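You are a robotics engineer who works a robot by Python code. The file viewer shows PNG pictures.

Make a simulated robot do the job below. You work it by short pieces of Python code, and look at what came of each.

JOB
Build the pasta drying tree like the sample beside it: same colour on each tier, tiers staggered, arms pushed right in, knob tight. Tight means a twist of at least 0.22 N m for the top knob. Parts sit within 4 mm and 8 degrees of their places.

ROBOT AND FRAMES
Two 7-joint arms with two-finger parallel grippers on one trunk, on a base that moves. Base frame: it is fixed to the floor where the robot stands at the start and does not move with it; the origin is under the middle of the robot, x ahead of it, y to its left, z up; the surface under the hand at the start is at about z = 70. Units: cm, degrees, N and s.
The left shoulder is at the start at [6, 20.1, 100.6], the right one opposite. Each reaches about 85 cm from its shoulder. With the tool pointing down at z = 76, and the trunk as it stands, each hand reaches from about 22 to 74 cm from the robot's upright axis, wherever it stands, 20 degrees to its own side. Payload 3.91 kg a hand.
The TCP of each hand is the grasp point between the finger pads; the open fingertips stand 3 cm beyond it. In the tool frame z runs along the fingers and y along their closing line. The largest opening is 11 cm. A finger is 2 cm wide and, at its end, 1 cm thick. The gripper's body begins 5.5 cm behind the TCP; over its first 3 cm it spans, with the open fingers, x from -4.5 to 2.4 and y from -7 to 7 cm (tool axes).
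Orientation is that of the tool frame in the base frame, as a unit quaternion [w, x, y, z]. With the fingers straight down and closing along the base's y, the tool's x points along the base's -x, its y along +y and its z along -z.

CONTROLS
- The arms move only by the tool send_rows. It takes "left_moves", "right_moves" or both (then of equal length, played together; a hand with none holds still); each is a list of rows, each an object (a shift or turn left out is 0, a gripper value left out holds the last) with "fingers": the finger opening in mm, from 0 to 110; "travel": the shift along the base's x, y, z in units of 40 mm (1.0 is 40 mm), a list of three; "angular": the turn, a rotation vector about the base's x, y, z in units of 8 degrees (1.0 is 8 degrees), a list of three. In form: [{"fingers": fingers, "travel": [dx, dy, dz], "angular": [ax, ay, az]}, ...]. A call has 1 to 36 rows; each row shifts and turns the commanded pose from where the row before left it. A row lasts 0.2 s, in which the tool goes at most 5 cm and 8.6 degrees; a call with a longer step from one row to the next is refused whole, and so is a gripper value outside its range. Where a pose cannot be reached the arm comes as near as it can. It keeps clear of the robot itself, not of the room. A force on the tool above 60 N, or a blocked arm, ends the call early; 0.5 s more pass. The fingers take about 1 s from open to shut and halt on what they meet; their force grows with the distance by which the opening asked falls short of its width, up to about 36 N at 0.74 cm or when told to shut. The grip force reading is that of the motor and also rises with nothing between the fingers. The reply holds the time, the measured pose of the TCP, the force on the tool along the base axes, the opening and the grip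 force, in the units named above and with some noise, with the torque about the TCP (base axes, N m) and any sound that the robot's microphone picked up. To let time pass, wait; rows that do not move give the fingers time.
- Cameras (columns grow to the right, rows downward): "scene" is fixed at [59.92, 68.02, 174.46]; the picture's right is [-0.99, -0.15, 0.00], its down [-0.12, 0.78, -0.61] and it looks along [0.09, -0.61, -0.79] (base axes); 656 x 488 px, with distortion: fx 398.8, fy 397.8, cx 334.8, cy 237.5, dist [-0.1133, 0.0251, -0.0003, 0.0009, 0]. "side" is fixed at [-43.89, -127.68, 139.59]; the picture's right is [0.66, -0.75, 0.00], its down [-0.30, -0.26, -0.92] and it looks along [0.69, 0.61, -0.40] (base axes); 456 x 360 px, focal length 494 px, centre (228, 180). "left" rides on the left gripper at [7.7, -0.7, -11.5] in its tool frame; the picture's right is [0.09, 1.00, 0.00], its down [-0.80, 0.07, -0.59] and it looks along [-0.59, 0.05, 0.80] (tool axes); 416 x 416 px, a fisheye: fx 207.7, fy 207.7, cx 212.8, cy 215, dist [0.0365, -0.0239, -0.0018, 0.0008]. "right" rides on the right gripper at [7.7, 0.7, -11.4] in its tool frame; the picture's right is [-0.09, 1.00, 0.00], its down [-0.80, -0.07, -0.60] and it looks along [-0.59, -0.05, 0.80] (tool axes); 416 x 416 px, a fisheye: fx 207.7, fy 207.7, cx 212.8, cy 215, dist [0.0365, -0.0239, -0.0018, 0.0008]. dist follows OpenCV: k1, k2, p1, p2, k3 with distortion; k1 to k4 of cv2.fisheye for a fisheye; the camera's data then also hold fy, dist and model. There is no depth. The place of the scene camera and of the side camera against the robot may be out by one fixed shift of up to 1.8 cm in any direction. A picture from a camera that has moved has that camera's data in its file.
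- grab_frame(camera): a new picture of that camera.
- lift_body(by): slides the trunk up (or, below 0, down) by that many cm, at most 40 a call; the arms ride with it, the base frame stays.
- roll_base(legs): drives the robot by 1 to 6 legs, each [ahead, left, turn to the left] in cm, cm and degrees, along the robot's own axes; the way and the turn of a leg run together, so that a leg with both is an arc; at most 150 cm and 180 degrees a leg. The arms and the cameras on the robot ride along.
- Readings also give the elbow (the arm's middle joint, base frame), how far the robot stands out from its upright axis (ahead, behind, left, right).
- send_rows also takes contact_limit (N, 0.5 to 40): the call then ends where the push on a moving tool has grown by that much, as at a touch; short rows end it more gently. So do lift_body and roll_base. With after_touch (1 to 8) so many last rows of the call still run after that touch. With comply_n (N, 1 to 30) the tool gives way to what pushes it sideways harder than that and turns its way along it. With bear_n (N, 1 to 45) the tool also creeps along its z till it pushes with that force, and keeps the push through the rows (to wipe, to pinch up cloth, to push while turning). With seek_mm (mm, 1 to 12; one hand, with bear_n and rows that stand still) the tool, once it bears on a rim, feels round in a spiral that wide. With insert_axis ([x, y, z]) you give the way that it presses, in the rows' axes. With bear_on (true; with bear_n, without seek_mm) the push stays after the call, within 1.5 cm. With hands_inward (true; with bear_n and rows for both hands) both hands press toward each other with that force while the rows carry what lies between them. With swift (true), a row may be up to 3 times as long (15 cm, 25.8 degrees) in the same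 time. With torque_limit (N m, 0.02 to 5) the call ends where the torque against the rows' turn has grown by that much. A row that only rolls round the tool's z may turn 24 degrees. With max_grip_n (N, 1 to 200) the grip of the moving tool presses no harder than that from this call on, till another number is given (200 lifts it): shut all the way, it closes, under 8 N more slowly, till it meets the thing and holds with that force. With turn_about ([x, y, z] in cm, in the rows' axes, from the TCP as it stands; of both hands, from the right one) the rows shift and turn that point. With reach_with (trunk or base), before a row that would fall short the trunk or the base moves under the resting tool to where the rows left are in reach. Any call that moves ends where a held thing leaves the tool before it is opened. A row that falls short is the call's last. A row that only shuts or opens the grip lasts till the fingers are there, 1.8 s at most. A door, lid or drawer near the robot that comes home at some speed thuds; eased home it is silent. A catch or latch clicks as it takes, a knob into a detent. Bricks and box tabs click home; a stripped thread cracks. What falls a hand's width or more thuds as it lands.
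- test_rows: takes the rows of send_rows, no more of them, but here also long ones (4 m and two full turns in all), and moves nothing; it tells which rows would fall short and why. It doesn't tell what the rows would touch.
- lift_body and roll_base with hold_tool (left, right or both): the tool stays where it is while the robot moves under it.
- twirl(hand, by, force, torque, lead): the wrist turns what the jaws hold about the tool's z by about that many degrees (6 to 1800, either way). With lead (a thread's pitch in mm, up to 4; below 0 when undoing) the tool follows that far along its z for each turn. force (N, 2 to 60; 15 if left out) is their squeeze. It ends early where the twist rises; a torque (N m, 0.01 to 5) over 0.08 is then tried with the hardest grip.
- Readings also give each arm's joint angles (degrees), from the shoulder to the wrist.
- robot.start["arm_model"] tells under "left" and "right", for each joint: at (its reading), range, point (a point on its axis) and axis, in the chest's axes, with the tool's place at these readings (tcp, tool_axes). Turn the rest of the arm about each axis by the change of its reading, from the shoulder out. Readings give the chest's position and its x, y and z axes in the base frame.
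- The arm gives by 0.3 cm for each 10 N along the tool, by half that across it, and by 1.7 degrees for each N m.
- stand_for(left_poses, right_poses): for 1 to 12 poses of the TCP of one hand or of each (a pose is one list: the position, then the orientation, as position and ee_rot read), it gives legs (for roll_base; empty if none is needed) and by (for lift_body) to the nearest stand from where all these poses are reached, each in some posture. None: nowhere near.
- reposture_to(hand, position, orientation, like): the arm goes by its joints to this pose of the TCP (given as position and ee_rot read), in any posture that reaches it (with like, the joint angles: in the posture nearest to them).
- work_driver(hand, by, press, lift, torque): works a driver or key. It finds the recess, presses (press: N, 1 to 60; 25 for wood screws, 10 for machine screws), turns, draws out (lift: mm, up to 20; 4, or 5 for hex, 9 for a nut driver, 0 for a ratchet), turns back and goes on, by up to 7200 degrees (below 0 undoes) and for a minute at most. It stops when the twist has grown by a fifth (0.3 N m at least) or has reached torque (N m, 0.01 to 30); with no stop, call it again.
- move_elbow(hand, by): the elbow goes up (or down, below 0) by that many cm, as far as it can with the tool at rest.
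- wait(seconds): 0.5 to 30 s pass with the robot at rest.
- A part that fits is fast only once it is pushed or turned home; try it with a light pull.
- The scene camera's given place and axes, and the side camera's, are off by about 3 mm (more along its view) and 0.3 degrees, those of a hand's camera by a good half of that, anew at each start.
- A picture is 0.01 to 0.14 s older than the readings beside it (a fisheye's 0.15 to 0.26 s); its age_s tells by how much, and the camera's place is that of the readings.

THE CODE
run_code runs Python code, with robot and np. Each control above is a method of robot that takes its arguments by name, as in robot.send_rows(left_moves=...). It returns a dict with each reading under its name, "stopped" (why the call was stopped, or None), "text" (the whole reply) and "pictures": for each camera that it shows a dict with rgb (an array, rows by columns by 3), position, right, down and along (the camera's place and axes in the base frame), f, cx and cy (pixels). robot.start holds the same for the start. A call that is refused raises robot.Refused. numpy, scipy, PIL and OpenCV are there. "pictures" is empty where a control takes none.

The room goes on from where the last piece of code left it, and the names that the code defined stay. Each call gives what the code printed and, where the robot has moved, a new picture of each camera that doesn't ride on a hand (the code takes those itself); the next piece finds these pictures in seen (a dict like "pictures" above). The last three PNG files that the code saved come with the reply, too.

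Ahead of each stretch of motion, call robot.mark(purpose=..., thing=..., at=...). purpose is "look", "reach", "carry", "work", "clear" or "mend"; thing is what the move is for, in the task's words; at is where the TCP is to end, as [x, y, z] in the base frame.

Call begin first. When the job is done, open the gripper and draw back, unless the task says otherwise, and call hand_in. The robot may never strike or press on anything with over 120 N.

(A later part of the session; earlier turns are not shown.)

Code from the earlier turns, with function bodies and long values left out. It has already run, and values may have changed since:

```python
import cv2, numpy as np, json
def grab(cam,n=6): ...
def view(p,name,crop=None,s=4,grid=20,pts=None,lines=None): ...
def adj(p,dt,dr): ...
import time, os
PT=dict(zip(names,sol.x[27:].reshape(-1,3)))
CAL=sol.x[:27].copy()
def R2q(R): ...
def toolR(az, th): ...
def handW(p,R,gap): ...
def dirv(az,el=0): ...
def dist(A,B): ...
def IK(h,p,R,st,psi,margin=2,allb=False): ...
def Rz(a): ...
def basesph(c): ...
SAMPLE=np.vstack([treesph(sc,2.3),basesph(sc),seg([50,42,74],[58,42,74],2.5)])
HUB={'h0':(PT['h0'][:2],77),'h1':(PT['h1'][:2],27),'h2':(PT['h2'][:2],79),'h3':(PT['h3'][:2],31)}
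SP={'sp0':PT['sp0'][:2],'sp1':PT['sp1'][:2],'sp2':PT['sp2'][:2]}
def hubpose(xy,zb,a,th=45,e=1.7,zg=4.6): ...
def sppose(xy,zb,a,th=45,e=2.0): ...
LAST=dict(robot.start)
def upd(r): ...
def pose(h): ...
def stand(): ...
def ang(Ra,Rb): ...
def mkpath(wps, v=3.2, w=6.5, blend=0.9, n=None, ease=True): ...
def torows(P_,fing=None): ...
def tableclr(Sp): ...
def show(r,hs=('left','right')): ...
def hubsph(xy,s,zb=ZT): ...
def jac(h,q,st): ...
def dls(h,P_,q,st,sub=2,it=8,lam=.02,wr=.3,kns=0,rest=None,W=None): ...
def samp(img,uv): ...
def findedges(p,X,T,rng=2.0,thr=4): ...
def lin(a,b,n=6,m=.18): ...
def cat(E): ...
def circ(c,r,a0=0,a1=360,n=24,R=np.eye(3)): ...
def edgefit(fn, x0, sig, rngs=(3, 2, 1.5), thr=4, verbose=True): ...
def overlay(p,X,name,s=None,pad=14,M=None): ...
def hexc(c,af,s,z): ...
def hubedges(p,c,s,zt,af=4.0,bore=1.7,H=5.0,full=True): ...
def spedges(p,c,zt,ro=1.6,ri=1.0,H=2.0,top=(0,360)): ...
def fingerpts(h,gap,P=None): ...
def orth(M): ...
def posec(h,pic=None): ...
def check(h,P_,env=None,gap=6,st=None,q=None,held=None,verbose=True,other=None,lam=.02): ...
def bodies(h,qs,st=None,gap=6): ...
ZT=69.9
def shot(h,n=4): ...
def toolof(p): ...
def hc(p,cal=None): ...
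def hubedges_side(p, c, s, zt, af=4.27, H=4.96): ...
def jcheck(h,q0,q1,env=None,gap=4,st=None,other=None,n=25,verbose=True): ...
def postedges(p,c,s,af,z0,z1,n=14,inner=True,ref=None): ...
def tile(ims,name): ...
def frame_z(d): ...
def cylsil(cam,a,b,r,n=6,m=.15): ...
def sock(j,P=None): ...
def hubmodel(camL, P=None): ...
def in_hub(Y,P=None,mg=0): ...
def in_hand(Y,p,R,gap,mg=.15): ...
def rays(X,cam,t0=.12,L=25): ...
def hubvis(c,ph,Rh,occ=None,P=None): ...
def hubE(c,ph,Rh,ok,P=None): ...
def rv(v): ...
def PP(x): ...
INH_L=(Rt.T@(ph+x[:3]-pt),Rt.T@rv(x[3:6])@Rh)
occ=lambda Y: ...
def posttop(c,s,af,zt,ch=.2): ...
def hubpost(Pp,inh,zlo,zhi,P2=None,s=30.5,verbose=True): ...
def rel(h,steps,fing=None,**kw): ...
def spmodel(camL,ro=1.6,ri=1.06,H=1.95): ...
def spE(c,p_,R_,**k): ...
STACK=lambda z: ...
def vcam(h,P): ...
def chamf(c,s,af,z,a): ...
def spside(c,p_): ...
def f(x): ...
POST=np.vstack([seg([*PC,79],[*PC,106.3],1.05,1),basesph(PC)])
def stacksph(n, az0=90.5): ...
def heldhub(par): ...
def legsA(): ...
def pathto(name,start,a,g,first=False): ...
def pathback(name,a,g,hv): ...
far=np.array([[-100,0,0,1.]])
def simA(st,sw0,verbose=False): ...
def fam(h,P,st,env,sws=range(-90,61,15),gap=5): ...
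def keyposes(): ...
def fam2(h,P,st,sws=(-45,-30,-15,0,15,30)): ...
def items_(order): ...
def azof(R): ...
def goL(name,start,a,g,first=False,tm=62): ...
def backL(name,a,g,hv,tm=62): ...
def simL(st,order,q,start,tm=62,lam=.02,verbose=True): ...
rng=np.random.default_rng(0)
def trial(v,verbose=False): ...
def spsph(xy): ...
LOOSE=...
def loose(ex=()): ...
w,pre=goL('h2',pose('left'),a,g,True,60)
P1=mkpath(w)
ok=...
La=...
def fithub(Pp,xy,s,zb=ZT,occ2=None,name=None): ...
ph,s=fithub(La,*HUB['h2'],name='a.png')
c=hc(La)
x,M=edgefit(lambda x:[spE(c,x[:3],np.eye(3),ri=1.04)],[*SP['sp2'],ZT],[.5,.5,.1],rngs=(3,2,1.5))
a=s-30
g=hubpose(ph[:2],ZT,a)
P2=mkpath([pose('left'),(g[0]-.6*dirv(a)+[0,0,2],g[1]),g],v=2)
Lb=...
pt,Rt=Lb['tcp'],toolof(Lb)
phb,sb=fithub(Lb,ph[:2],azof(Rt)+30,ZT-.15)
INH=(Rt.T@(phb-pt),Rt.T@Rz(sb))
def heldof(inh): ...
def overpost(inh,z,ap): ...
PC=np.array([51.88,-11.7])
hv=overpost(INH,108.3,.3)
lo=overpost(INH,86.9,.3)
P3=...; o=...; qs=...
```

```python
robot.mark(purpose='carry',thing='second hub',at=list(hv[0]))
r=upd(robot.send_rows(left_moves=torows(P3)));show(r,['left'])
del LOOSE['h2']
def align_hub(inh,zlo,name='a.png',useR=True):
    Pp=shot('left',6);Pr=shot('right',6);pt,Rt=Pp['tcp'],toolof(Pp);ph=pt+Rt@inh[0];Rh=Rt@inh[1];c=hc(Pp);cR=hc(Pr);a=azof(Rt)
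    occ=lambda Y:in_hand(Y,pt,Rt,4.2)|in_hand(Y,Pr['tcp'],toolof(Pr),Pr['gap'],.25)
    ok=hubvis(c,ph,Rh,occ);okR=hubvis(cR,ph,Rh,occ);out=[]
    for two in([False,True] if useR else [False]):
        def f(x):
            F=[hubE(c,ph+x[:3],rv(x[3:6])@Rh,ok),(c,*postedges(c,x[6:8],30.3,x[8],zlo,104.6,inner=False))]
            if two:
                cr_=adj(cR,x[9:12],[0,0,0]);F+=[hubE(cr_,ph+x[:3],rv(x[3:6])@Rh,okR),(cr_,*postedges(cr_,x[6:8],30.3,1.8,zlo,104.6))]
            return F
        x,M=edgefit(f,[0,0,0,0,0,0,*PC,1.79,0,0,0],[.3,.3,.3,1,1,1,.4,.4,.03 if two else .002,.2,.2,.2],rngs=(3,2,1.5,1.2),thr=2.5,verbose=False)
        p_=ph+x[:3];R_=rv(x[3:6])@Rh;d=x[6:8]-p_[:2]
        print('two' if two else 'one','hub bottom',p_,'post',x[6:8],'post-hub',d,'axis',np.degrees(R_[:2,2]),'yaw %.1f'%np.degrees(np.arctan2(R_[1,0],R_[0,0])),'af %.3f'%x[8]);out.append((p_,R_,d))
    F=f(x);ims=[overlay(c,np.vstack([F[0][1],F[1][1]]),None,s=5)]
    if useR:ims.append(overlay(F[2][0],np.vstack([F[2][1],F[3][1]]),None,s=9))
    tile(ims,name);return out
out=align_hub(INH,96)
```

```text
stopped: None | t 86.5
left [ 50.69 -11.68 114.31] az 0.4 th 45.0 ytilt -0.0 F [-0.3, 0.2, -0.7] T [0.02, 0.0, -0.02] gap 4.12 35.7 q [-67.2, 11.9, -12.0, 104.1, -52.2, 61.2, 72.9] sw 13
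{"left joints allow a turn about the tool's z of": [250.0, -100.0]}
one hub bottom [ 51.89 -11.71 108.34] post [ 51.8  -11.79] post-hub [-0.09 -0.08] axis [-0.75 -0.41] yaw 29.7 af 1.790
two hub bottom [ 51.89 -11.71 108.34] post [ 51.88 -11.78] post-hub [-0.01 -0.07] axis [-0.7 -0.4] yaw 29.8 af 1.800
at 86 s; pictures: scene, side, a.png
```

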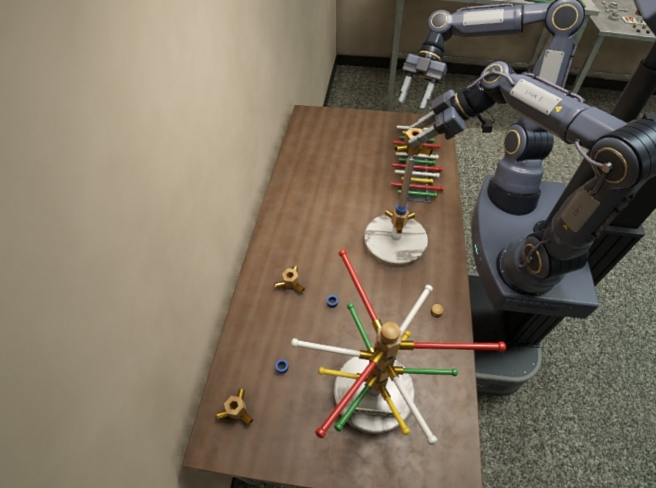

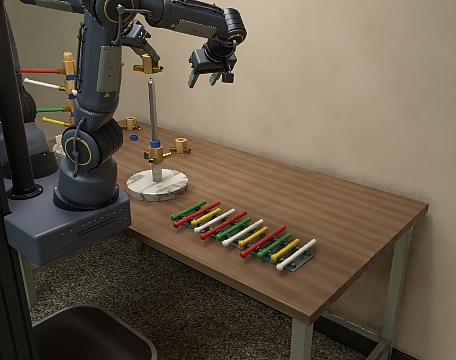

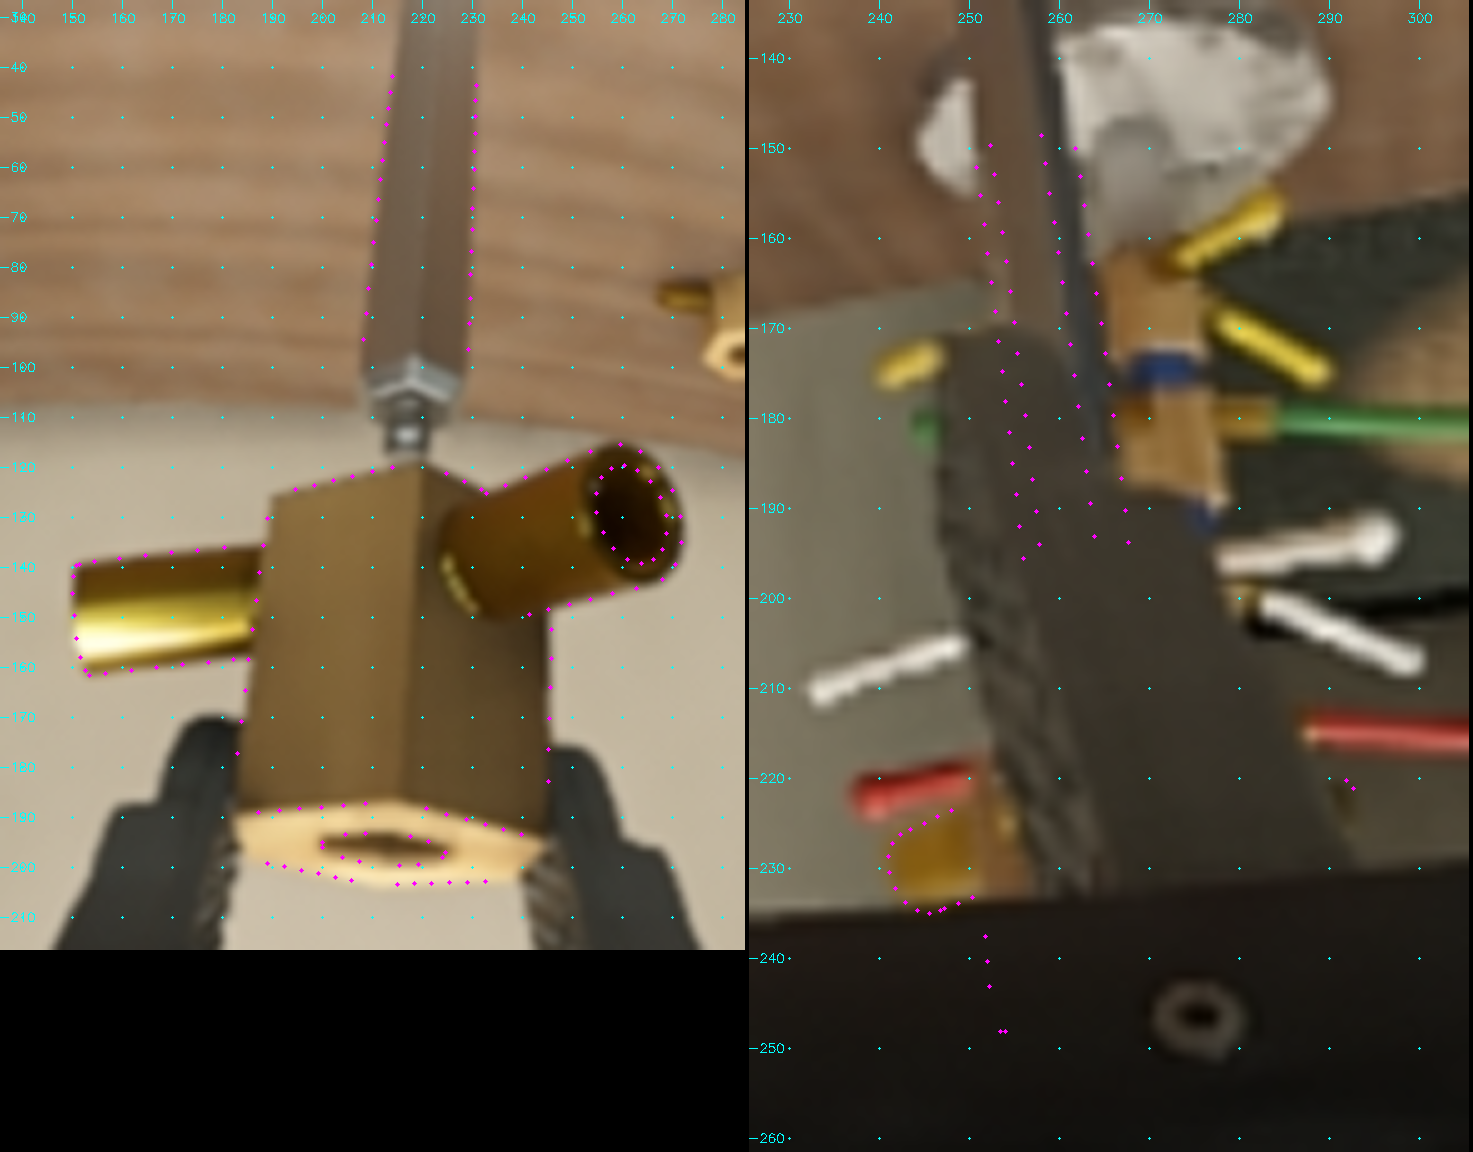

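```python
robot.mark(purpose='carry',thing='second hub down the post',at=[50.65,-11.75,92.9])
r=rel('left',[[-.02,-.04,-1,-.2,.35,.3],[0,0,-1]]+[[0,0,-.3]]*6+[[0,0,-1]]*17+[[0,0,-.15]]*9,contact_limit=6)
Lc=shot('left',3);view(Lc,'a.png',(130,20,300,240),5,10)
```

```text
stopped: stopped in row 33 (left hand): the force on the tool changed by as much as was asked; the commanded pose now lies on the row's line, as far along as the tool got | t 97.4
left [ 50.72 -11.68  92.88] az 0.5 th 45.3 ytilt 0.0 F [1.0, -0.2, -0.8] T [-0.05, -0.02, 0.02] gap 4.12 36.0 q [-66.9, 34.4, -21.2, 126.7, -87.2, 33.1, 124.3] sw 2
{"left joints allow a turn about the tool's z of": [290.0, -60.0], 'stopped in row 33 (left hand)': "the force on the tool changed by as much as was asked; the commanded pose now lies on the row's line, as far along as the tool got"}
at 97 s; pictures: scene, side, a.png
```

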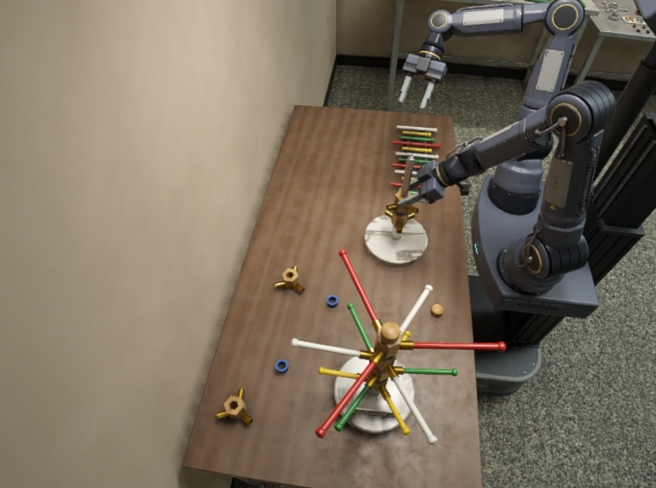

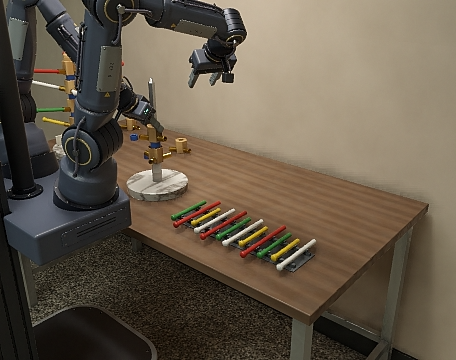

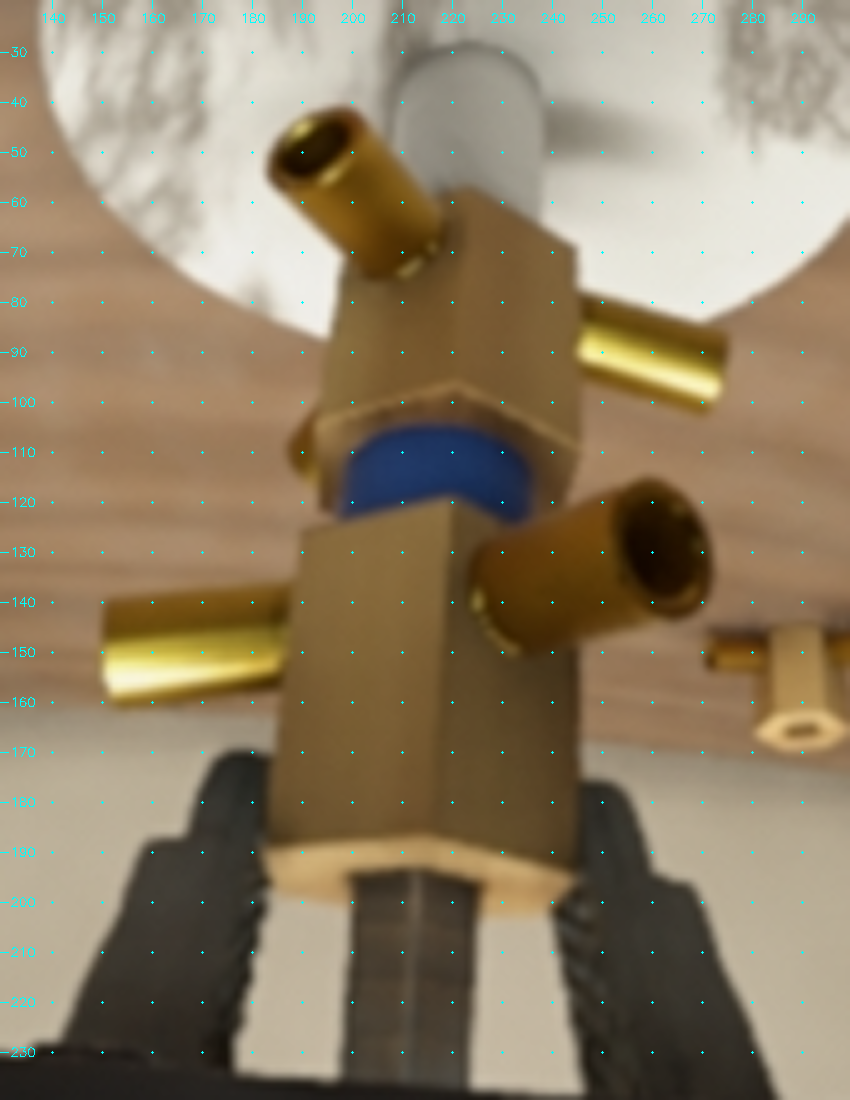

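```python
def legpaths(name,n,a,ap,start,tg,tb):
    (name,n,a,ap,g,hv,lo),=items_([(name,n,a,ap)])
    w,pre=goL(name,start,a,g,False,tg)
    return mkpath(w),mkpath([pre,(g[0]-.6*dirv(a)+[0,0,2],g[1]),g],v=2),mkpath(backL(name,a,g,hv,tb)),mkpath([hv,lo],v=3)
def legsim(spec,q,start,verbose=False,lam=.02):
    name,n,a,ap,tg,tb=spec;Ps=legpaths(name,n,a,ap,start,tg,tb);P_=Ps[0]+Ps[1][1:]+Ps[2][1:]+Ps[3][1:]
    env=np.vstack([SAMPLE,POST,stacksph(n)]);qs,o=check('left',P_,env=env,q=q,other=far,verbose=False,gap=5.5,lam=lam);ig=len(Ps[0])+len(Ps[1])-2
    hs=min(dist(handW(*P,6),np.vstack([SAMPLE,basesph(PC),loose([name,'knob']+GONE)])) for P in P_[ig-8:ig+8:2])
    s=min(o[:,0].min(),o[:,3].min()+1,o[:,5].min()/4,o[:,6].min()/3,hs*1.7)
    if verbose:print('   ',spec,'arm %.1f@%d hand %.1f self %.1f q6 %.0f@%d lim %.0f q2min %.0f'%(o[:,0].min(),o[:,0].argmin(),hs,o[:,3].min(),o[:,5].min(),o[:,5].argmin(),o[:,6].min(),np.abs(np.array(qs)[:,1]).min()),'n',[len(p)-1 for p in Ps],'sw',o[[0,ig,-1],7].round(),'qg',qs[ig].round(),'qlo',qs[-1].round())
    return s,qs[-1],P_[-1]
def seqsim(specs,verbose=False,lam=.02):
    global GONE
    q=LAST['left_joint angles'];start=pose('left');S_=[];GONE=[]
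    for sp in specs:
        s,q,start=legsim(sp,q,start,verbose,lam);S_.append(s);GONE.append(sp[0])
        if s<1.5 and not verbose:break
    return S_
def mk(v): v=[round(float(a)) for a in v];return [('sp1',2,v[0],v[1],v[2],v[3]),('h1',2,58,.3,v[4],v[5]),('sp2',3,v[6],v[7],v[8],v[9])]
lo_=np.array([15,-35,50,52,50,52,58,-30,50,52]);hi_=np.array([60,20,80,80,80,80,85,20,80,80])
def search(mk,lo_,hi_,T=50,n=3):
    best=(-99,None);t=time.time();k=0
    while time.time()-t<T:
        k+=1
        v=lo_+(hi_-lo_)*rng.random(len(lo_)) if time.time()-t<T*.35 else np.clip(best[1]+(hi_-lo_)*rng.normal(size=len(lo_))*rng.choice([.08,.2]),lo_,hi_)
        s=seqsim(mk(v));m=min(s)+.05*np.mean(s)-3*(n-len(s))
        if m>best[0]:best=(m,v,s)
    print(k,best[0],np.round(best[2],1));seqsim(mk(best[1]),True);return mk(best[1])
SPEC=search(mk,lo_,hi_,55)
```

```text
241 2.08792418747015 [2.  2.8 2.1]
    ('sp1', 2, 51, -7, 50, 67) arm 2.0@25 hand 2.0 self 8.3 q6 16@25 lim 16 q2min 5 n [19, 6, 20, 8] sw [  2. -31.   9.] qg [-39.  80. -49.  94. -60.  16. 133.] qlo [-57.  27. -11. 128. -91.  34. 115.]
    ('h1', 2, 58, 0.3, 50, 53) arm 2.8@21 hand 10.4 self 7.7 q6 33@10 lim 16 q2min 0 n [21, 6, 21, 7] sw [ 9. -8.  7.] qg [-20.  83. -27.  49. -48.  51. 104.] qlo [-65.  23. -16. 122. -71.  41. 102.]
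    ('sp2', 3, 60, -11, 63, 68) arm 2.1@32 hand 3.7 self 11.8 q6 23@32 lim 28 q2min 0 n [26, 6, 26, 6] sw [  7. -26.   9.] qg [ -4.  78. -46.  59. -34.  23.  89.] qlo [-67.  16. -21. 124. -67.  34.  85.]
at 97 s; pictures: none, as the robot has not moved
```

```python
ENV=np.vstack([SAMPLE,POST,stacksph(2)])
def pickq(h,P,sw,qref,st=None,pos6=None):
    qs=IK(h,*P,st or stand(),sw,margin=6)
    if pos6 is not None: qs=[q for q in qs if (q[5]>0)==pos6]
    return min(qs,key=lambda q:np.sum((q-qref)**2)) if qs else None
p,R=pose('left');out=[]
for w1 in([45,-3,101],[47,2,102],[52,3,102]):
  Pr=mkpath([(p,R),(p+[-5.5,0,4],toolR(0,48)),(np.array([45,-4,100.]),toolR(0,53)),(np.array(w1,float)+[0,.01,0],toolR(0,55))]);qs,o=check('left',Pr,verbose=False);q1=qs[-1]
  for a in(20,30,40,50,60):
    g=sppose(SP['sp1'],ZT,a);pre=(g[0]-3.8*dirv(a)+[0,0,5.5],g[1])
    for sw in(0,10,20):
        q2=pickq('left',pre,sw,q1)
        if q2 is None:continue
        oj=jcheck('left',q1,q2,gap=6,verbose=False,n=15,other=far)
        qs,o2=check('left',mkpath([pre,g],v=2),q=q2,verbose=False,other=far)
        out.append((round(min(oj[:,:2].min(),o2[:,0].min(),o2[:,6].min()/2),1),w1,a,sw,oj[:,:4].min(0).round(1),o2[:,[0,1,5,6]].min(0).round(1),qs[-1].round()))
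out.sort(key=lambda a:-a[0])
for o in out[:12]:print(o)
```

```text
(np.float64(7.1), [47, 2, 102], 20, 10, array([8.3, 7.3, 6.1, 8.1]), array([ 7.6,  6.7, 36.6, 14.2]), array([  -5.,   60.,  -13.,  107., -145.,   37.,  158.]))
(np.float64(7.1), [52, 3, 102], 20, 10, array([ 9. ,  7.1,  6.1, 12.2]), array([ 7.6,  6.7, 36.6, 14.2]), array([  -5.,   60.,  -13.,  107., -145.,   37.,  158.]))
(np.float64(6.2), [47, 2, 102], 30, 10, array([6.4, 6.2, 6.1, 8.1]), array([ 7.3,  4.6, 38.6, 18. ]), array([  -9.,   62.,  -13.,  104., -129.,   39.,  154.]))
(np.float64(6.2), [47, 2, 102], 30, 20, array([6.4, 6.2, 6.1, 8.1]), array([ 7.5,  4.6, 45.1, 25.8]), array([  -1.,   61.,   -2.,  104., -129.,   45.,  146.]))
(np.float64(6.2), [52, 3, 102], 30, 10, array([ 7.3,  6.2,  6.1, 12.2]), array([ 7.3,  4.6, 38.6, 18. ]), array([  -9.,   62.,  -13.,  104., -129.,   39.,  154.]))
(np.float64(6.2), [52, 3, 102], 30, 20, array([ 7.4,  6.2,  6.1, 12.2]), array([ 7.5,  4.6, 45.1, 25.8]), array([  -1.,   61.,   -2.,  104., -129.,   45.,  146.]))
(np.float64(5.6), [47, 2, 102], 20, 20, array([7.5, 7.3, 6.1, 8.1]), array([ 5.6,  6.7, 41.6, 21.6]), array([   4.,   59.,   -1.,  107., -142.,   42.,  147.]))
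(np.float64(5.6), [52, 3, 102], 20, 20, array([ 7.5,  7.1,  6.1, 12.2]), array([ 5.6,  6.7, 41.6, 21.6]), array([   4.,   59.,   -1.,  107., -142.,   42.,  147.]))
(np.float64(4.7), [47, 2, 102], 30, 0, array([6.2, 6.1, 6.1, 8.1]), array([ 7.1,  4.6, 32.5,  9.4]), array([ -17.,   64.,  -23.,  104., -130.,   33.,  163.]))
(np.float64(4.7), [52, 3, 102], 30, 0, array([ 7.1,  6.2,  6.1, 12.2]), array([ 7.1,  4.6, 32.5,  9.4]), array([ -17.,   64.,  -23.,  104., -130.,   33.,  163.]))
(np.float64(3.2), [45, -3, 101], 20, 20, array([6.1, 3.2, 6.1, 8.7]), array([ 5.6,  6.7, 41.6, 21.6]), array([   4.,   59.,   -1.,  107., -142.,   42.,  147.]))
(np.float64(3.2), [47, 2, 102], 40, 0, array([4.6, 3.2, 6.1, 8.1]), array([ 4.9,  2.9, 33.3, 17.2]), array([ -20.,   66.,  -24.,  100., -110.,   33.,  155.]))
at 97 s; pictures: none, as the robot has not moved
```

```python
Pr=mkpath([(p,R),(p+[-5.5,0,4],toolR(0,48)),(np.array([45,-4,100.]),toolR(0,53)),(np.array([50,3,102.]),toolR(0,55))]);qs,o=check('left',Pr,gap=6.2);print(o[:,1])
a=30;g=sppose(SP['sp1'],ZT-.1,a);pre=(g[0]-3.8*dirv(a)+[0,0,5.5],g[1])
robot.mark(purpose='clear',thing='second hub',at=[50,3,102])
r=upd(robot.send_rows(left_moves=[{'fingers':60}]))
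r=upd(robot.send_rows(left_moves=torows(Pr)));show(r,['left'])
q2=pickq('left',pre,15,np.array(LAST['left_joint angles']));oj=jcheck('left',LAST['left_joint angles'],q2,gap=6)
if oj[:,:5].min()>4.5:
    robot.mark(purpose='reach',thing='second spacer',at=list(pre[0]))
    r=upd(robot.reposture_to(hand='left',position=list(pre[0]),orientation=R2q(pre[1]),like=[float(a) for a in q2]));show(r,['left'])
    La=shot('left');view(La,'a.png',(60,40,380,250),3.5,20)
```

```text
left n 10 arm/hand/table/self/other/q6/lim [ 9.5  0.7 20.2  9.  13.2 33.1 19.2] at [0 0 0 7 1 0 6] sw [ 2. 23.] err 0.0 q [-55.  -1. -26. 128. -53.  41.  61.]
[0.68 0.83 1.43 2.44 3.03 3.29 4.2  5.51 6.21 7.07 7.56]
stopped: None | t 100.6
left [ 50.06   3.13 101.82] az 0.0 th 55.0 ytilt -0.4 F [-0.4, 0.1, 0.6] T [0.02, 0.0, 0.0] gap 5.95 0.1 q [-54.3, -1.3, -24.8, 128.1, -53.5, 41.4, 61.1] sw 23
{"left joints allow a turn about the tool's z of": [230.0, -110.0]}
joint path arm/hand/table/self/other [ 7.2  6.2  6.  10.2 14.3] [16 24 24  0  0] 
 [[50.0, 3.0, 102.0], [53.0, 5.0, 100.0], [57.0, 7.0, 98.0], [59.0, 9.0, 95.0], [62.0, 10.0, 90.0], [63.0, 10.0, 85.0], [64.0, 10.0, 79.0]]
stopped: None | t 103.1
left [63.85 10.41 78.58] az 30.0 th 45.1 ytilt -0.1 F [0.3, 0.0, -0.1] T [0.0, -0.03, 0.0] gap 5.95 0.0 q [-8.7, 51.4, -4.6, 113.9, -122.7, 45.3, 146.9] sw 17
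at 103 s; pictures: scene, side, a.png
```

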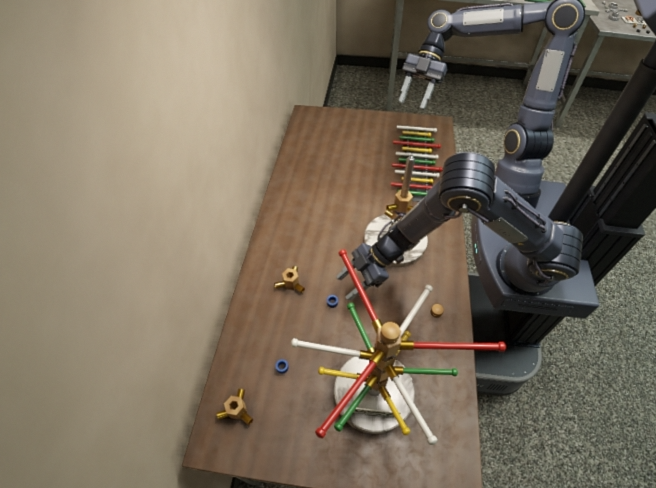

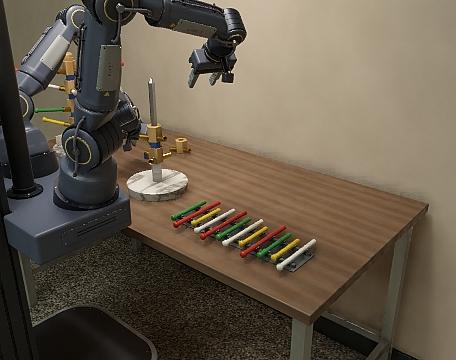

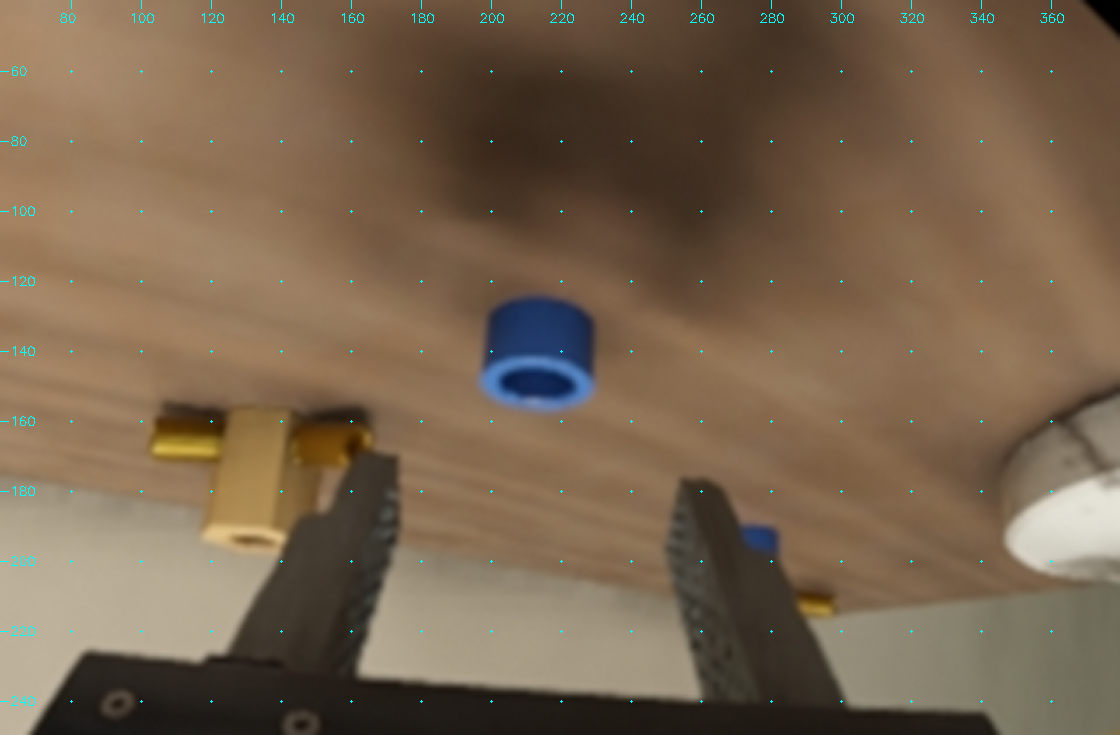

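```python
def fitsp(Pp,xy,zb=ZT-.1):
    c=hc(Pp);x,M=edgefit(lambda x:[spE(c,x[:3],np.eye(3),ri=1.04)],[*xy,zb],[.5,.5,.12],rngs=(4,3,2,1.5));return x
def grasp_sp(name,a,label):
    x=fitsp(shot('left'),SP[name]);g=sppose(x[:2],ZT-.1,a)
    P2=mkpath([pose('left'),(g[0]-.6*dirv(a)+[0,0,2],g[1]),g],v=2);qs,o=check('left',P2,gap=5.5)
    print('loose',min(dist(handW(*P,5.5),loose([name])) for P in P2))
    if np.linalg.norm(x[:2]-SP[name])<.7 and o[:,0].min()>2.5:
        robot.mark(purpose='reach',thing=label,at=list(g[0]))
        r=upd(robot.send_rows(left_moves=torows(P2,50),contact_limit=8));show(r,['left']);print(g[0])
        if not r['stopped']:
            r=upd(robot.send_rows(left_moves=[{'fingers':0}]));show(r,['left'])
            Lb=shot('left');view(Lb,'b.png',(150,130,280,240),7,10);x=fitsp(Lb,x[:2]);pt,Rt=Lb['tcp'],toolof(Lb);inh=(Rt.T@(x-pt),Rt.T);print(inh[0]);return inh
INS=grasp_sp('sp1',30,'second spacer')
p,R=pose('left')
for ap in(-25,-10,5):
  for tb in(55,65):
    hv=overpost(INS,108.1,ap);lo=overpost(INS,91.9,ap)
    P3=mkpath([(p,R),(p+[0,0,4],R),(np.array([65,8,88.]),toolR(22,tb-8)),(np.array([61,3,102.]),toolR(ap*.5+15,tb)),(np.array([54.5,-4,112.5]),toolR(ap*.85+4,48)),hv]);qs,o=check('left',P3,gap=3.1)
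    qs2,o=check('left',mkpath([hv,lo],v=2),q=qs[-1],gap=3.1)
```

```text
fit [68.563, 13.004, 69.781] sd [0.068, 0.042, 0.048] n 60 / 60 mad px 0.22
left n 6 arm/hand/table/self/other/q6/lim [ 7.5  4.6  0.5 16.8 14.3 43.  23.1] at [2 6 6 0 0 6 6] sw [17. 16.] err 0.0 q [  -4.   61.   -6.  104. -129.   43.  149.]
loose 5.471943971351183
stopped: None | t 106.3
left [67.34 12.36 73.11] az 30.1 th 45.1 ytilt -0.0 F [1.1, 0.2, 1.0] T [0.03, -0.02, -0.01] gap 5.07 0.2 q [-3.0, 60.7, -5.1, 104.0, -128.8, 43.4, 148.5] sw 16
{"left joints allow a turn about the tool's z of": [360.0, -90.0]}
[67.34 12.3  73.11]
stopped: None | t 107.5
left [67.36 12.34 73.16] az 30.2 th 44.9 ytilt 0.1 F [0.5, 0.7, 2.2] T [-0.02, 0.0, 0.0] gap 2.98 35.9 q [-3.1, 60.8, -5.1, 104.1, -128.9, 43.8, 148.7] sw 16
{'left_mean force': [0.17, 0.31, 1.14], 'right_mean force': [-0.1, 0.26, -0.03], "left joints allow a turn about the tool's z of": [360.0, -90.0]}
fit [68.64, 13.035, 69.853] sd [0.054, 0.038, 0.022] n 54 / 60 mad px 0.32
[ 1.32 -0.05  3.36]
left n 19 arm/hand/table/self/other/q6/lim [ 8.   1.6  0.5 17.3 14.3 33.5 23.3] at [ 1 18  0 19  0  8  0] sw [16. 22.] err 0.0 q [-24.   4.  24. 114. -47.  41.  46.]
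left n 11 arm/hand/table/self/other/q6/lim [10.  -0.3 22.6 12.7 14.2 26.8 19.7] at [11 11 11 11  6  9 11] sw [22. 22.] err 0.0 q [ -25.   21.   15.  132. -107.   28.  106.]
left n 19 arm/hand/table/self/other/q6/lim [ 8.   1.6  0.5 17.3 14.3 32.3 23.3] at [ 1 18  0 19  0  5  0] sw [16. 22.] err 0.0 q [-18.   5.  31. 114. -47.  41.  46.]
left n 11 arm/hand/table/self/other/q6/lim [10.  -0.3 22.6 12.7 14.2 28.7 19.7] at [11 11 11 11  6  8 11] sw [22. 24.] err 0.0 q [ -20.   22.   21.  132. -106.   30.  104.]
left n 19 arm/hand/table/self/other/q6/lim [ 8.   1.6  0.5 18.7 14.3 35.2 23.3] at [ 1 18  0 18  0  7  0] sw [16. 21.] err 0.0 q [-33.   9.  22. 112. -58.  54.  70.]
left n 11 arm/hand/table/self/other/q6/lim [10.  -0.3 22.6 12.6 12.5 42.1 22.5] at [11 11 11 11  6 10 11] sw [21. 21.] err 0.0 q [-34.  26.  14. 130. -96.  42. 114.]
left n 19 arm/hand/table/self/other/q6/lim [ 8.   1.6  0.5 18.7 14.3 32.3 23.3] at [ 1 18  0 18  0  5  0] sw [16. 22.] err 0.0 q [-28.  10.  28. 112. -59.  55.  71.]
left n 11 arm/hand/table/self/other/q6/lim [10.  -0.3 22.6 12.6 12.5 44.2 22.5] at [11 11 11 11  6  9 11] sw [22. 23.] err 0.0 q [-29.  26.  20. 130. -97.  44. 113.]
left n 19 arm/hand/table/self/other/q6/lim [ 7.8  1.7  0.5 19.2 13.1 36.2 23.3] at [ 8 18  0  7 19  6  0] sw [16. 20.] err 0.0 q [-40.  15.  20. 107. -62.  67.  87.]
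left n 11 arm/hand/table/self/other/q6/lim [10.1 -0.3 22.6 12.5 11.1 54.3 27.9] at [11 11 11 11  6 11 11] sw [20. 20.] err 0.0 q [-40.  31.  13. 124. -86.  54. 120.]
left n 19 arm/hand/table/self/other/q6/lim [ 8.   1.7  0.5 20.1 13.1 32.4 23.3] at [ 1 18  0  4 19  5  0] sw [16. 21.] err 0.0 q [-36.  16.  25. 107. -63.  68.  87.]
left n 11 arm/hand/table/self/other/q6/lim [10.1 -0.3 22.6 12.5 11.1 56.3 27.9] at [11 11 11 11  6 11 11] sw [21. 22.] err 0.0 q [-37.  32.  17. 124. -87.  56. 121.]
at 108 s; pictures: scene, side, b.png
```

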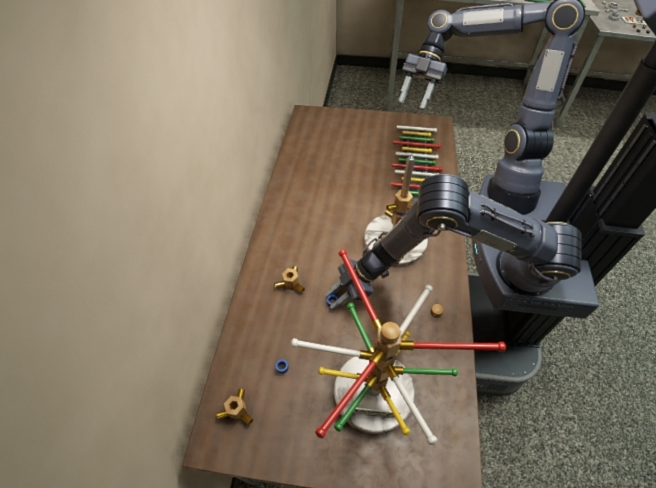

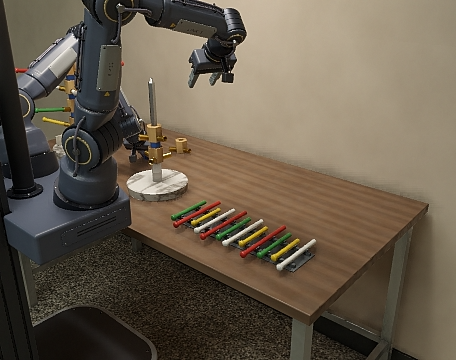

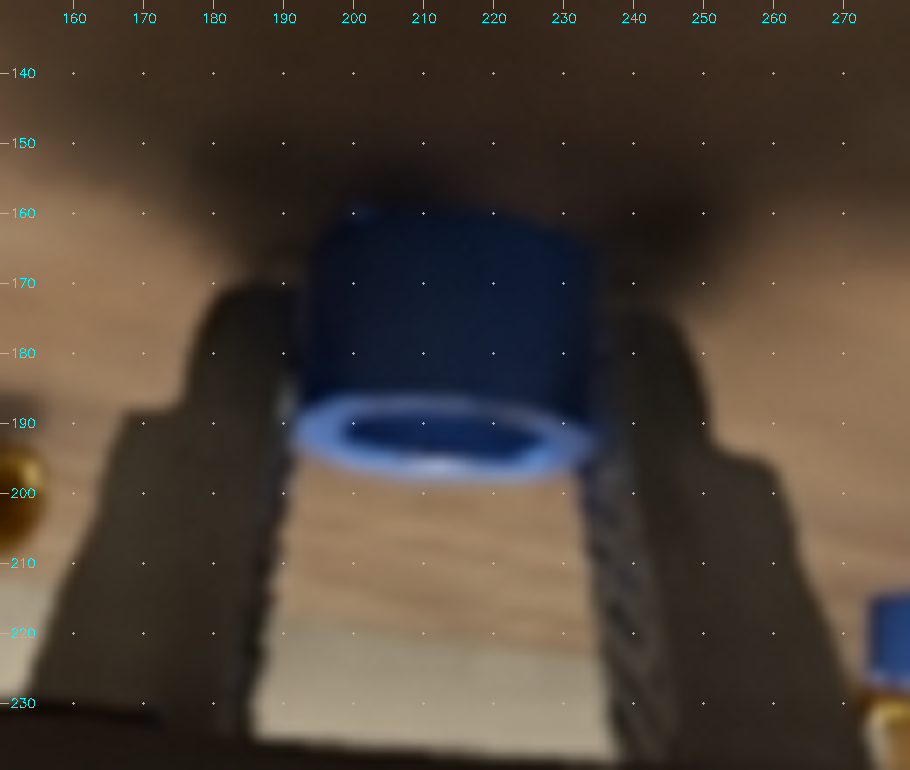

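```python
ap=.3;tb=58;hv=overpost(INS,108.1,ap)
P3=mkpath([(p,R),(p+[0,0,4],R),(np.array([65,8,88.]),toolR(22,tb-8)),(np.array([61,3,102.]),toolR(ap*.5+15,tb)),(np.array([54.5,-4,112.5]),toolR(ap*.85+4,48)),hv]);qs,o=check('left',P3,gap=3.1)
robot.mark(purpose='carry',thing='second spacer',at=list(hv[0]))
r=upd(robot.send_rows(left_moves=torows(P3)));show(r,['left']);del LOOSE['sp1']
def align_sp(inh,zlo,name='a.png'):
    Pp=shot('left',6);pt,Rt=Pp['tcp'],toolof(Pp);p0=pt+Rt@inh[0];c=hc(Pp)
    def f(x): return [spE(c,p0+x[:3],rv([x[3],x[4],0]),ri=1.04),(c,*postedges(c,x[5:7],30.3,1.79,zlo,104.6,inner=False))]
    x,M=edgefit(f,[0,0,0,0,0,*PC],[.3,.3,.3,2,2,.4,.4],rngs=(3,2,1.5,1.2),thr=2.5)
    p_=p0+x[:3];print('spacer bottom',p_,'post',x[5:7],'post-sp',x[5:7]-p_[:2],'tilt rotvec',x[3:5]);F=f(x)
    overlay(c,np.vstack([F[0][1],F[1][1]]),name,s=6);return x[5:7]-p_[:2]
d=align_sp(INS,96)
```

```text
left n 19 arm/hand/table/self/other/q6/lim [ 8.   1.7  0.5 19.6 13.8 34.5 23.3] at [ 1 18  0  6 19  6  0] sw [16. 21.] err 0.0 q [-37.  13.  22. 109. -62.  64.  82.]
stopped: None | t 111.7
left [ 50.53 -11.71 111.43] az -0.1 th 45.2 ytilt -0.1 F [0.4, -0.5, 1.1] T [0.01, -0.03, 0.01] gap 2.98 35.9 q [-38.1, 13.4, 20.9, 108.8, -61.0, 63.0, 81.6] sw 20
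{"left joints allow a turn about the tool's z of": [260.0, -90.0]}
fit [0.133, 0.008, -0.045, -0.198, 0.221, 51.724, -11.936] sd [0.05, 0.011, 0.022, 0.305, 0.46, 0.093, 0.007] n 83 / 88 mad px 0.16
spacer bottom [ 52.09 -11.76 108.07] post [ 51.72 -11.94] post-sp [-0.37 -0.18] tilt rotvec [-0.2   0.22]
at 112 s; pictures: scene, side, a.png
```

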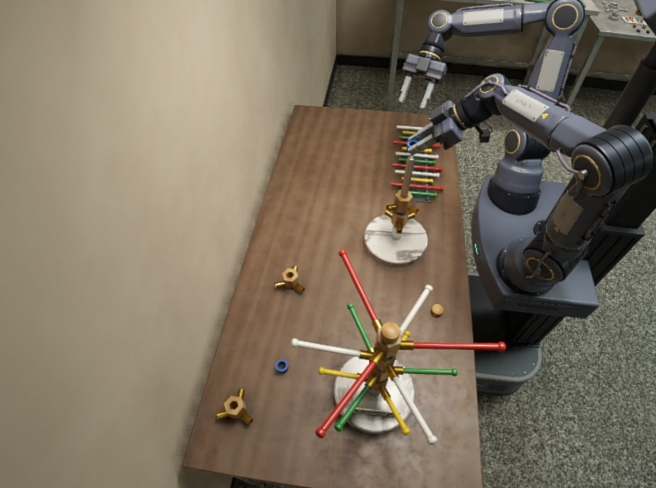

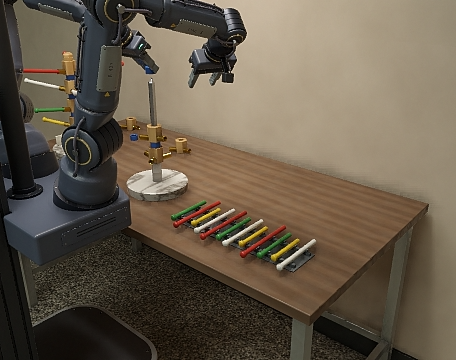

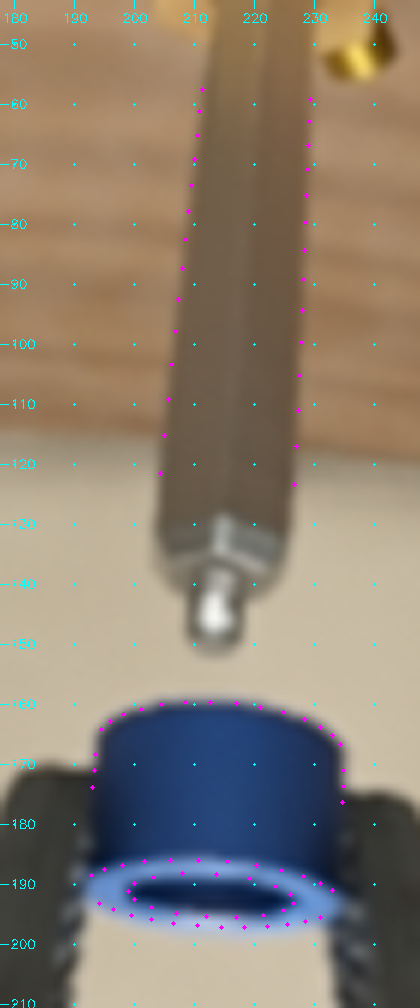

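```python
def fixedcams(n=10):
    return adj(grab('scene',n),CAL[3:6]+CAL[:3],CAL[6:9]),adj(grab('side',n),CAL[9:12]+CAL[:3],CAL[12:15])
def depth_sp(psp,ypost,name='a.png'):
    S2,D2=fixedcams();ims=[]
    for c,nm in((S2,'scene'),(D2,'side')):
        def f(x):
            p_=psp+[x[0],0,x[1]];e=cylsil(c['position'],p_,p_+[0,0,1.9],x[3],6,.05)
            if nm=='side': E=[(a[:2],b[:2]) for a,b in e]+[circ(p_,x[3],150,310,10)]
            else: E=[circ(p_+[0,0,1.95],x[3],-70,60,8),circ(p_+[0,0,1.95],1.04,n=12),circ(p_,x[3],10,100,6)]
            return [(c,*cat(E)),(c,*postedges(c,[x[2],ypost],30.3,x[4],95,104,inner=False))]
        x,M=edgefit(f,[0,0,PC[0],1.6,1.8],[.4,.3,.4,.08,.1],rngs=(1.5,1),thr=3,verbose=False);print(nm,'post-sp x %.2f'%(x[2]-psp[0]-x[0]),x)
        F=f(x);ims.append(overlay(c,np.vstack([F[0][1],F[1][1]]),None,s=14,pad=8))
    tile(ims,name)
depth_sp(np.array([52.0,-11.76,108.1]),-11.94)
```

```text
scene post-sp x -0.14 [-0.    0.27 51.86  1.56  1.74]
side post-sp x -0.40 [ 0.12  0.18 51.72  1.63  1.8 ]
at 112 s; pictures: a.png
```

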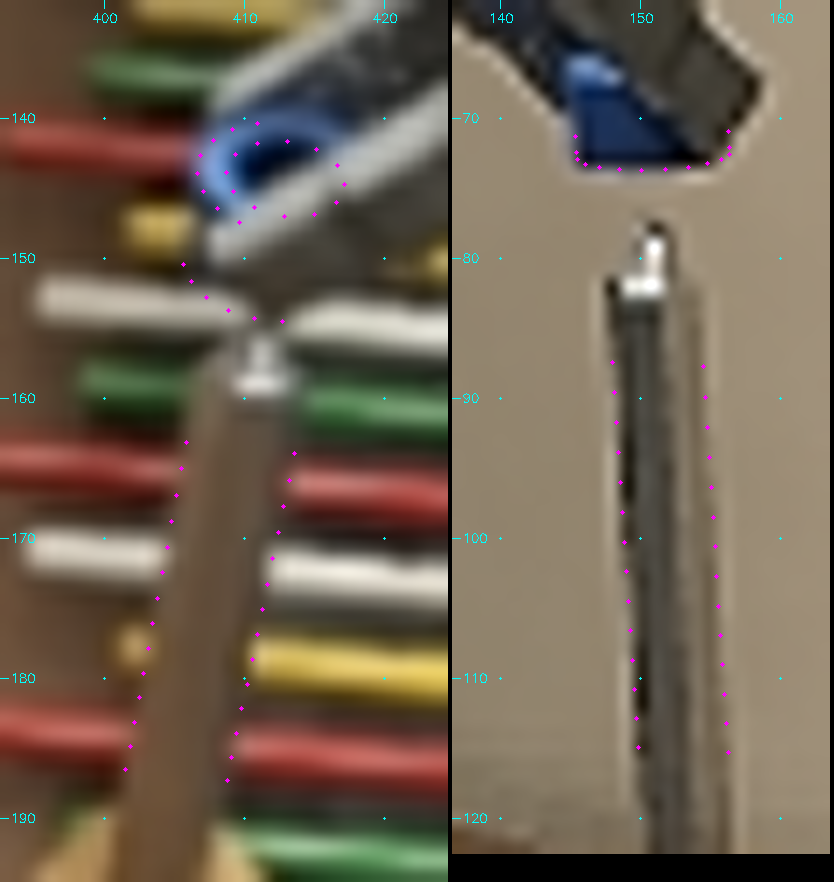

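```python
robot.mark(purpose='carry',thing='second spacer down the post',at=[50.3,-11.87,95.2])
r=rel('left',[[-.15,-.1,-.9],[-.09,-.06,-.8]]+[[0,0,-.3]]*6+[[0,0,-1]]*12+[[0,0,-.15]]*10,contact_limit=5)
Lc=shot('left',3);view(Lc,'a.png',(130,20,300,240),5,10)
```

```text
stopped: stopped in row 8 (left hand): the force on the tool changed by as much as was asked; the commanded pose now lies on the row's line, as far along as the tool got | t 114.1
left [ 50.34 -11.79 108.63] az 0.0 th 45.0 ytilt 0.1 F [1.8, 0.8, 1.2] T [0.08, -0.08, 0.06] gap 2.98 36.0 q [-38.3, 14.9, 20.0, 112.8, -64.6, 60.3, 87.2] sw 20
{"left joints allow a turn about the tool's z of": [260.0, -80.0], 'stopped in row 8 (left hand)': "the force on the tool changed by as much as was asked; the commanded pose now lies on the row's line, as far along as the tool got"}
at 114 s; pictures: scene, side, a.png
```

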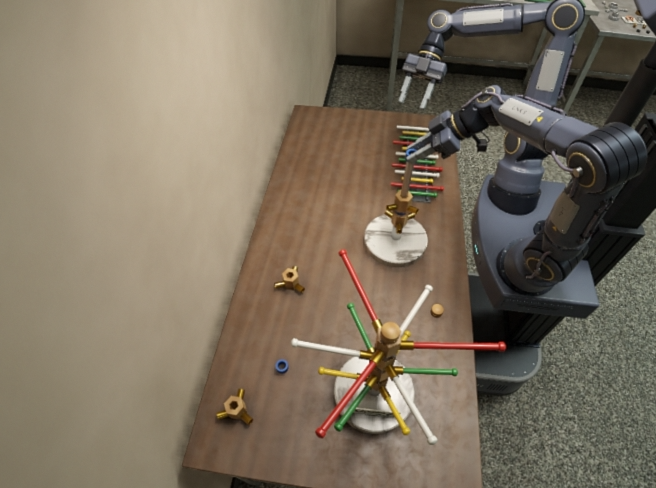

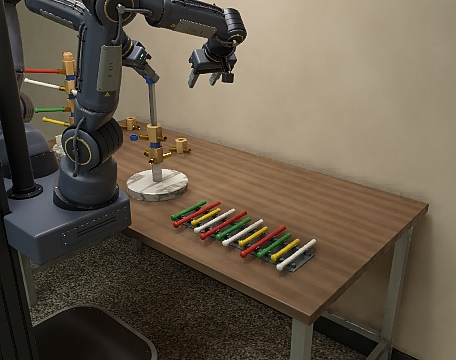

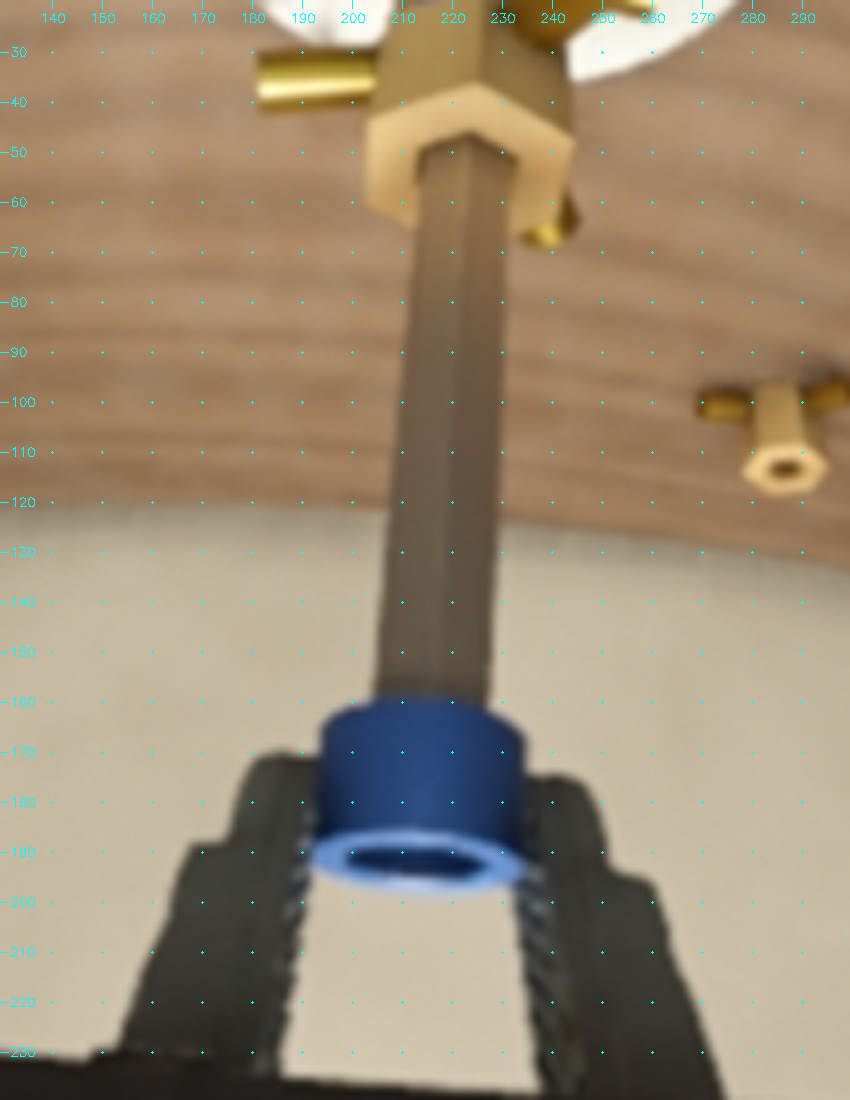

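```python
r=rel('left',[[.11,.07,-.05],[0,0,-.3],[0,0,-.4]]+[[0,0,-1]]*12+[[0,0,-.15]]*10,contact_limit=5)
Lc=shot('left',3);view(Lc,'a.png',(130,20,300,240),5,10)
```

```text
stopped: stopped in row 6 (left hand): the force on the tool changed by as much as was asked; the commanded pose now lies on the row's line, as far along as the tool got | t 116.3
left [ 50.56 -11.79 106.  ] az 0.0 th 45.2 ytilt 0.1 F [0.1, 1.8, 0.2] T [0.06, 0.01, 0.06] gap 2.98 36.0 q [-38.3, 16.8, 18.9, 116.0, -68.1, 57.6, 92.0] sw 20
{"left joints allow a turn about the tool's z of": [260.0, -80.0], 'stopped in row 6 (left hand)': "the force on the tool changed by as much as was asked; the commanded pose now lies on the row's line, as far along as the tool got"}
at 116 s; pictures: scene, side, a.png
```

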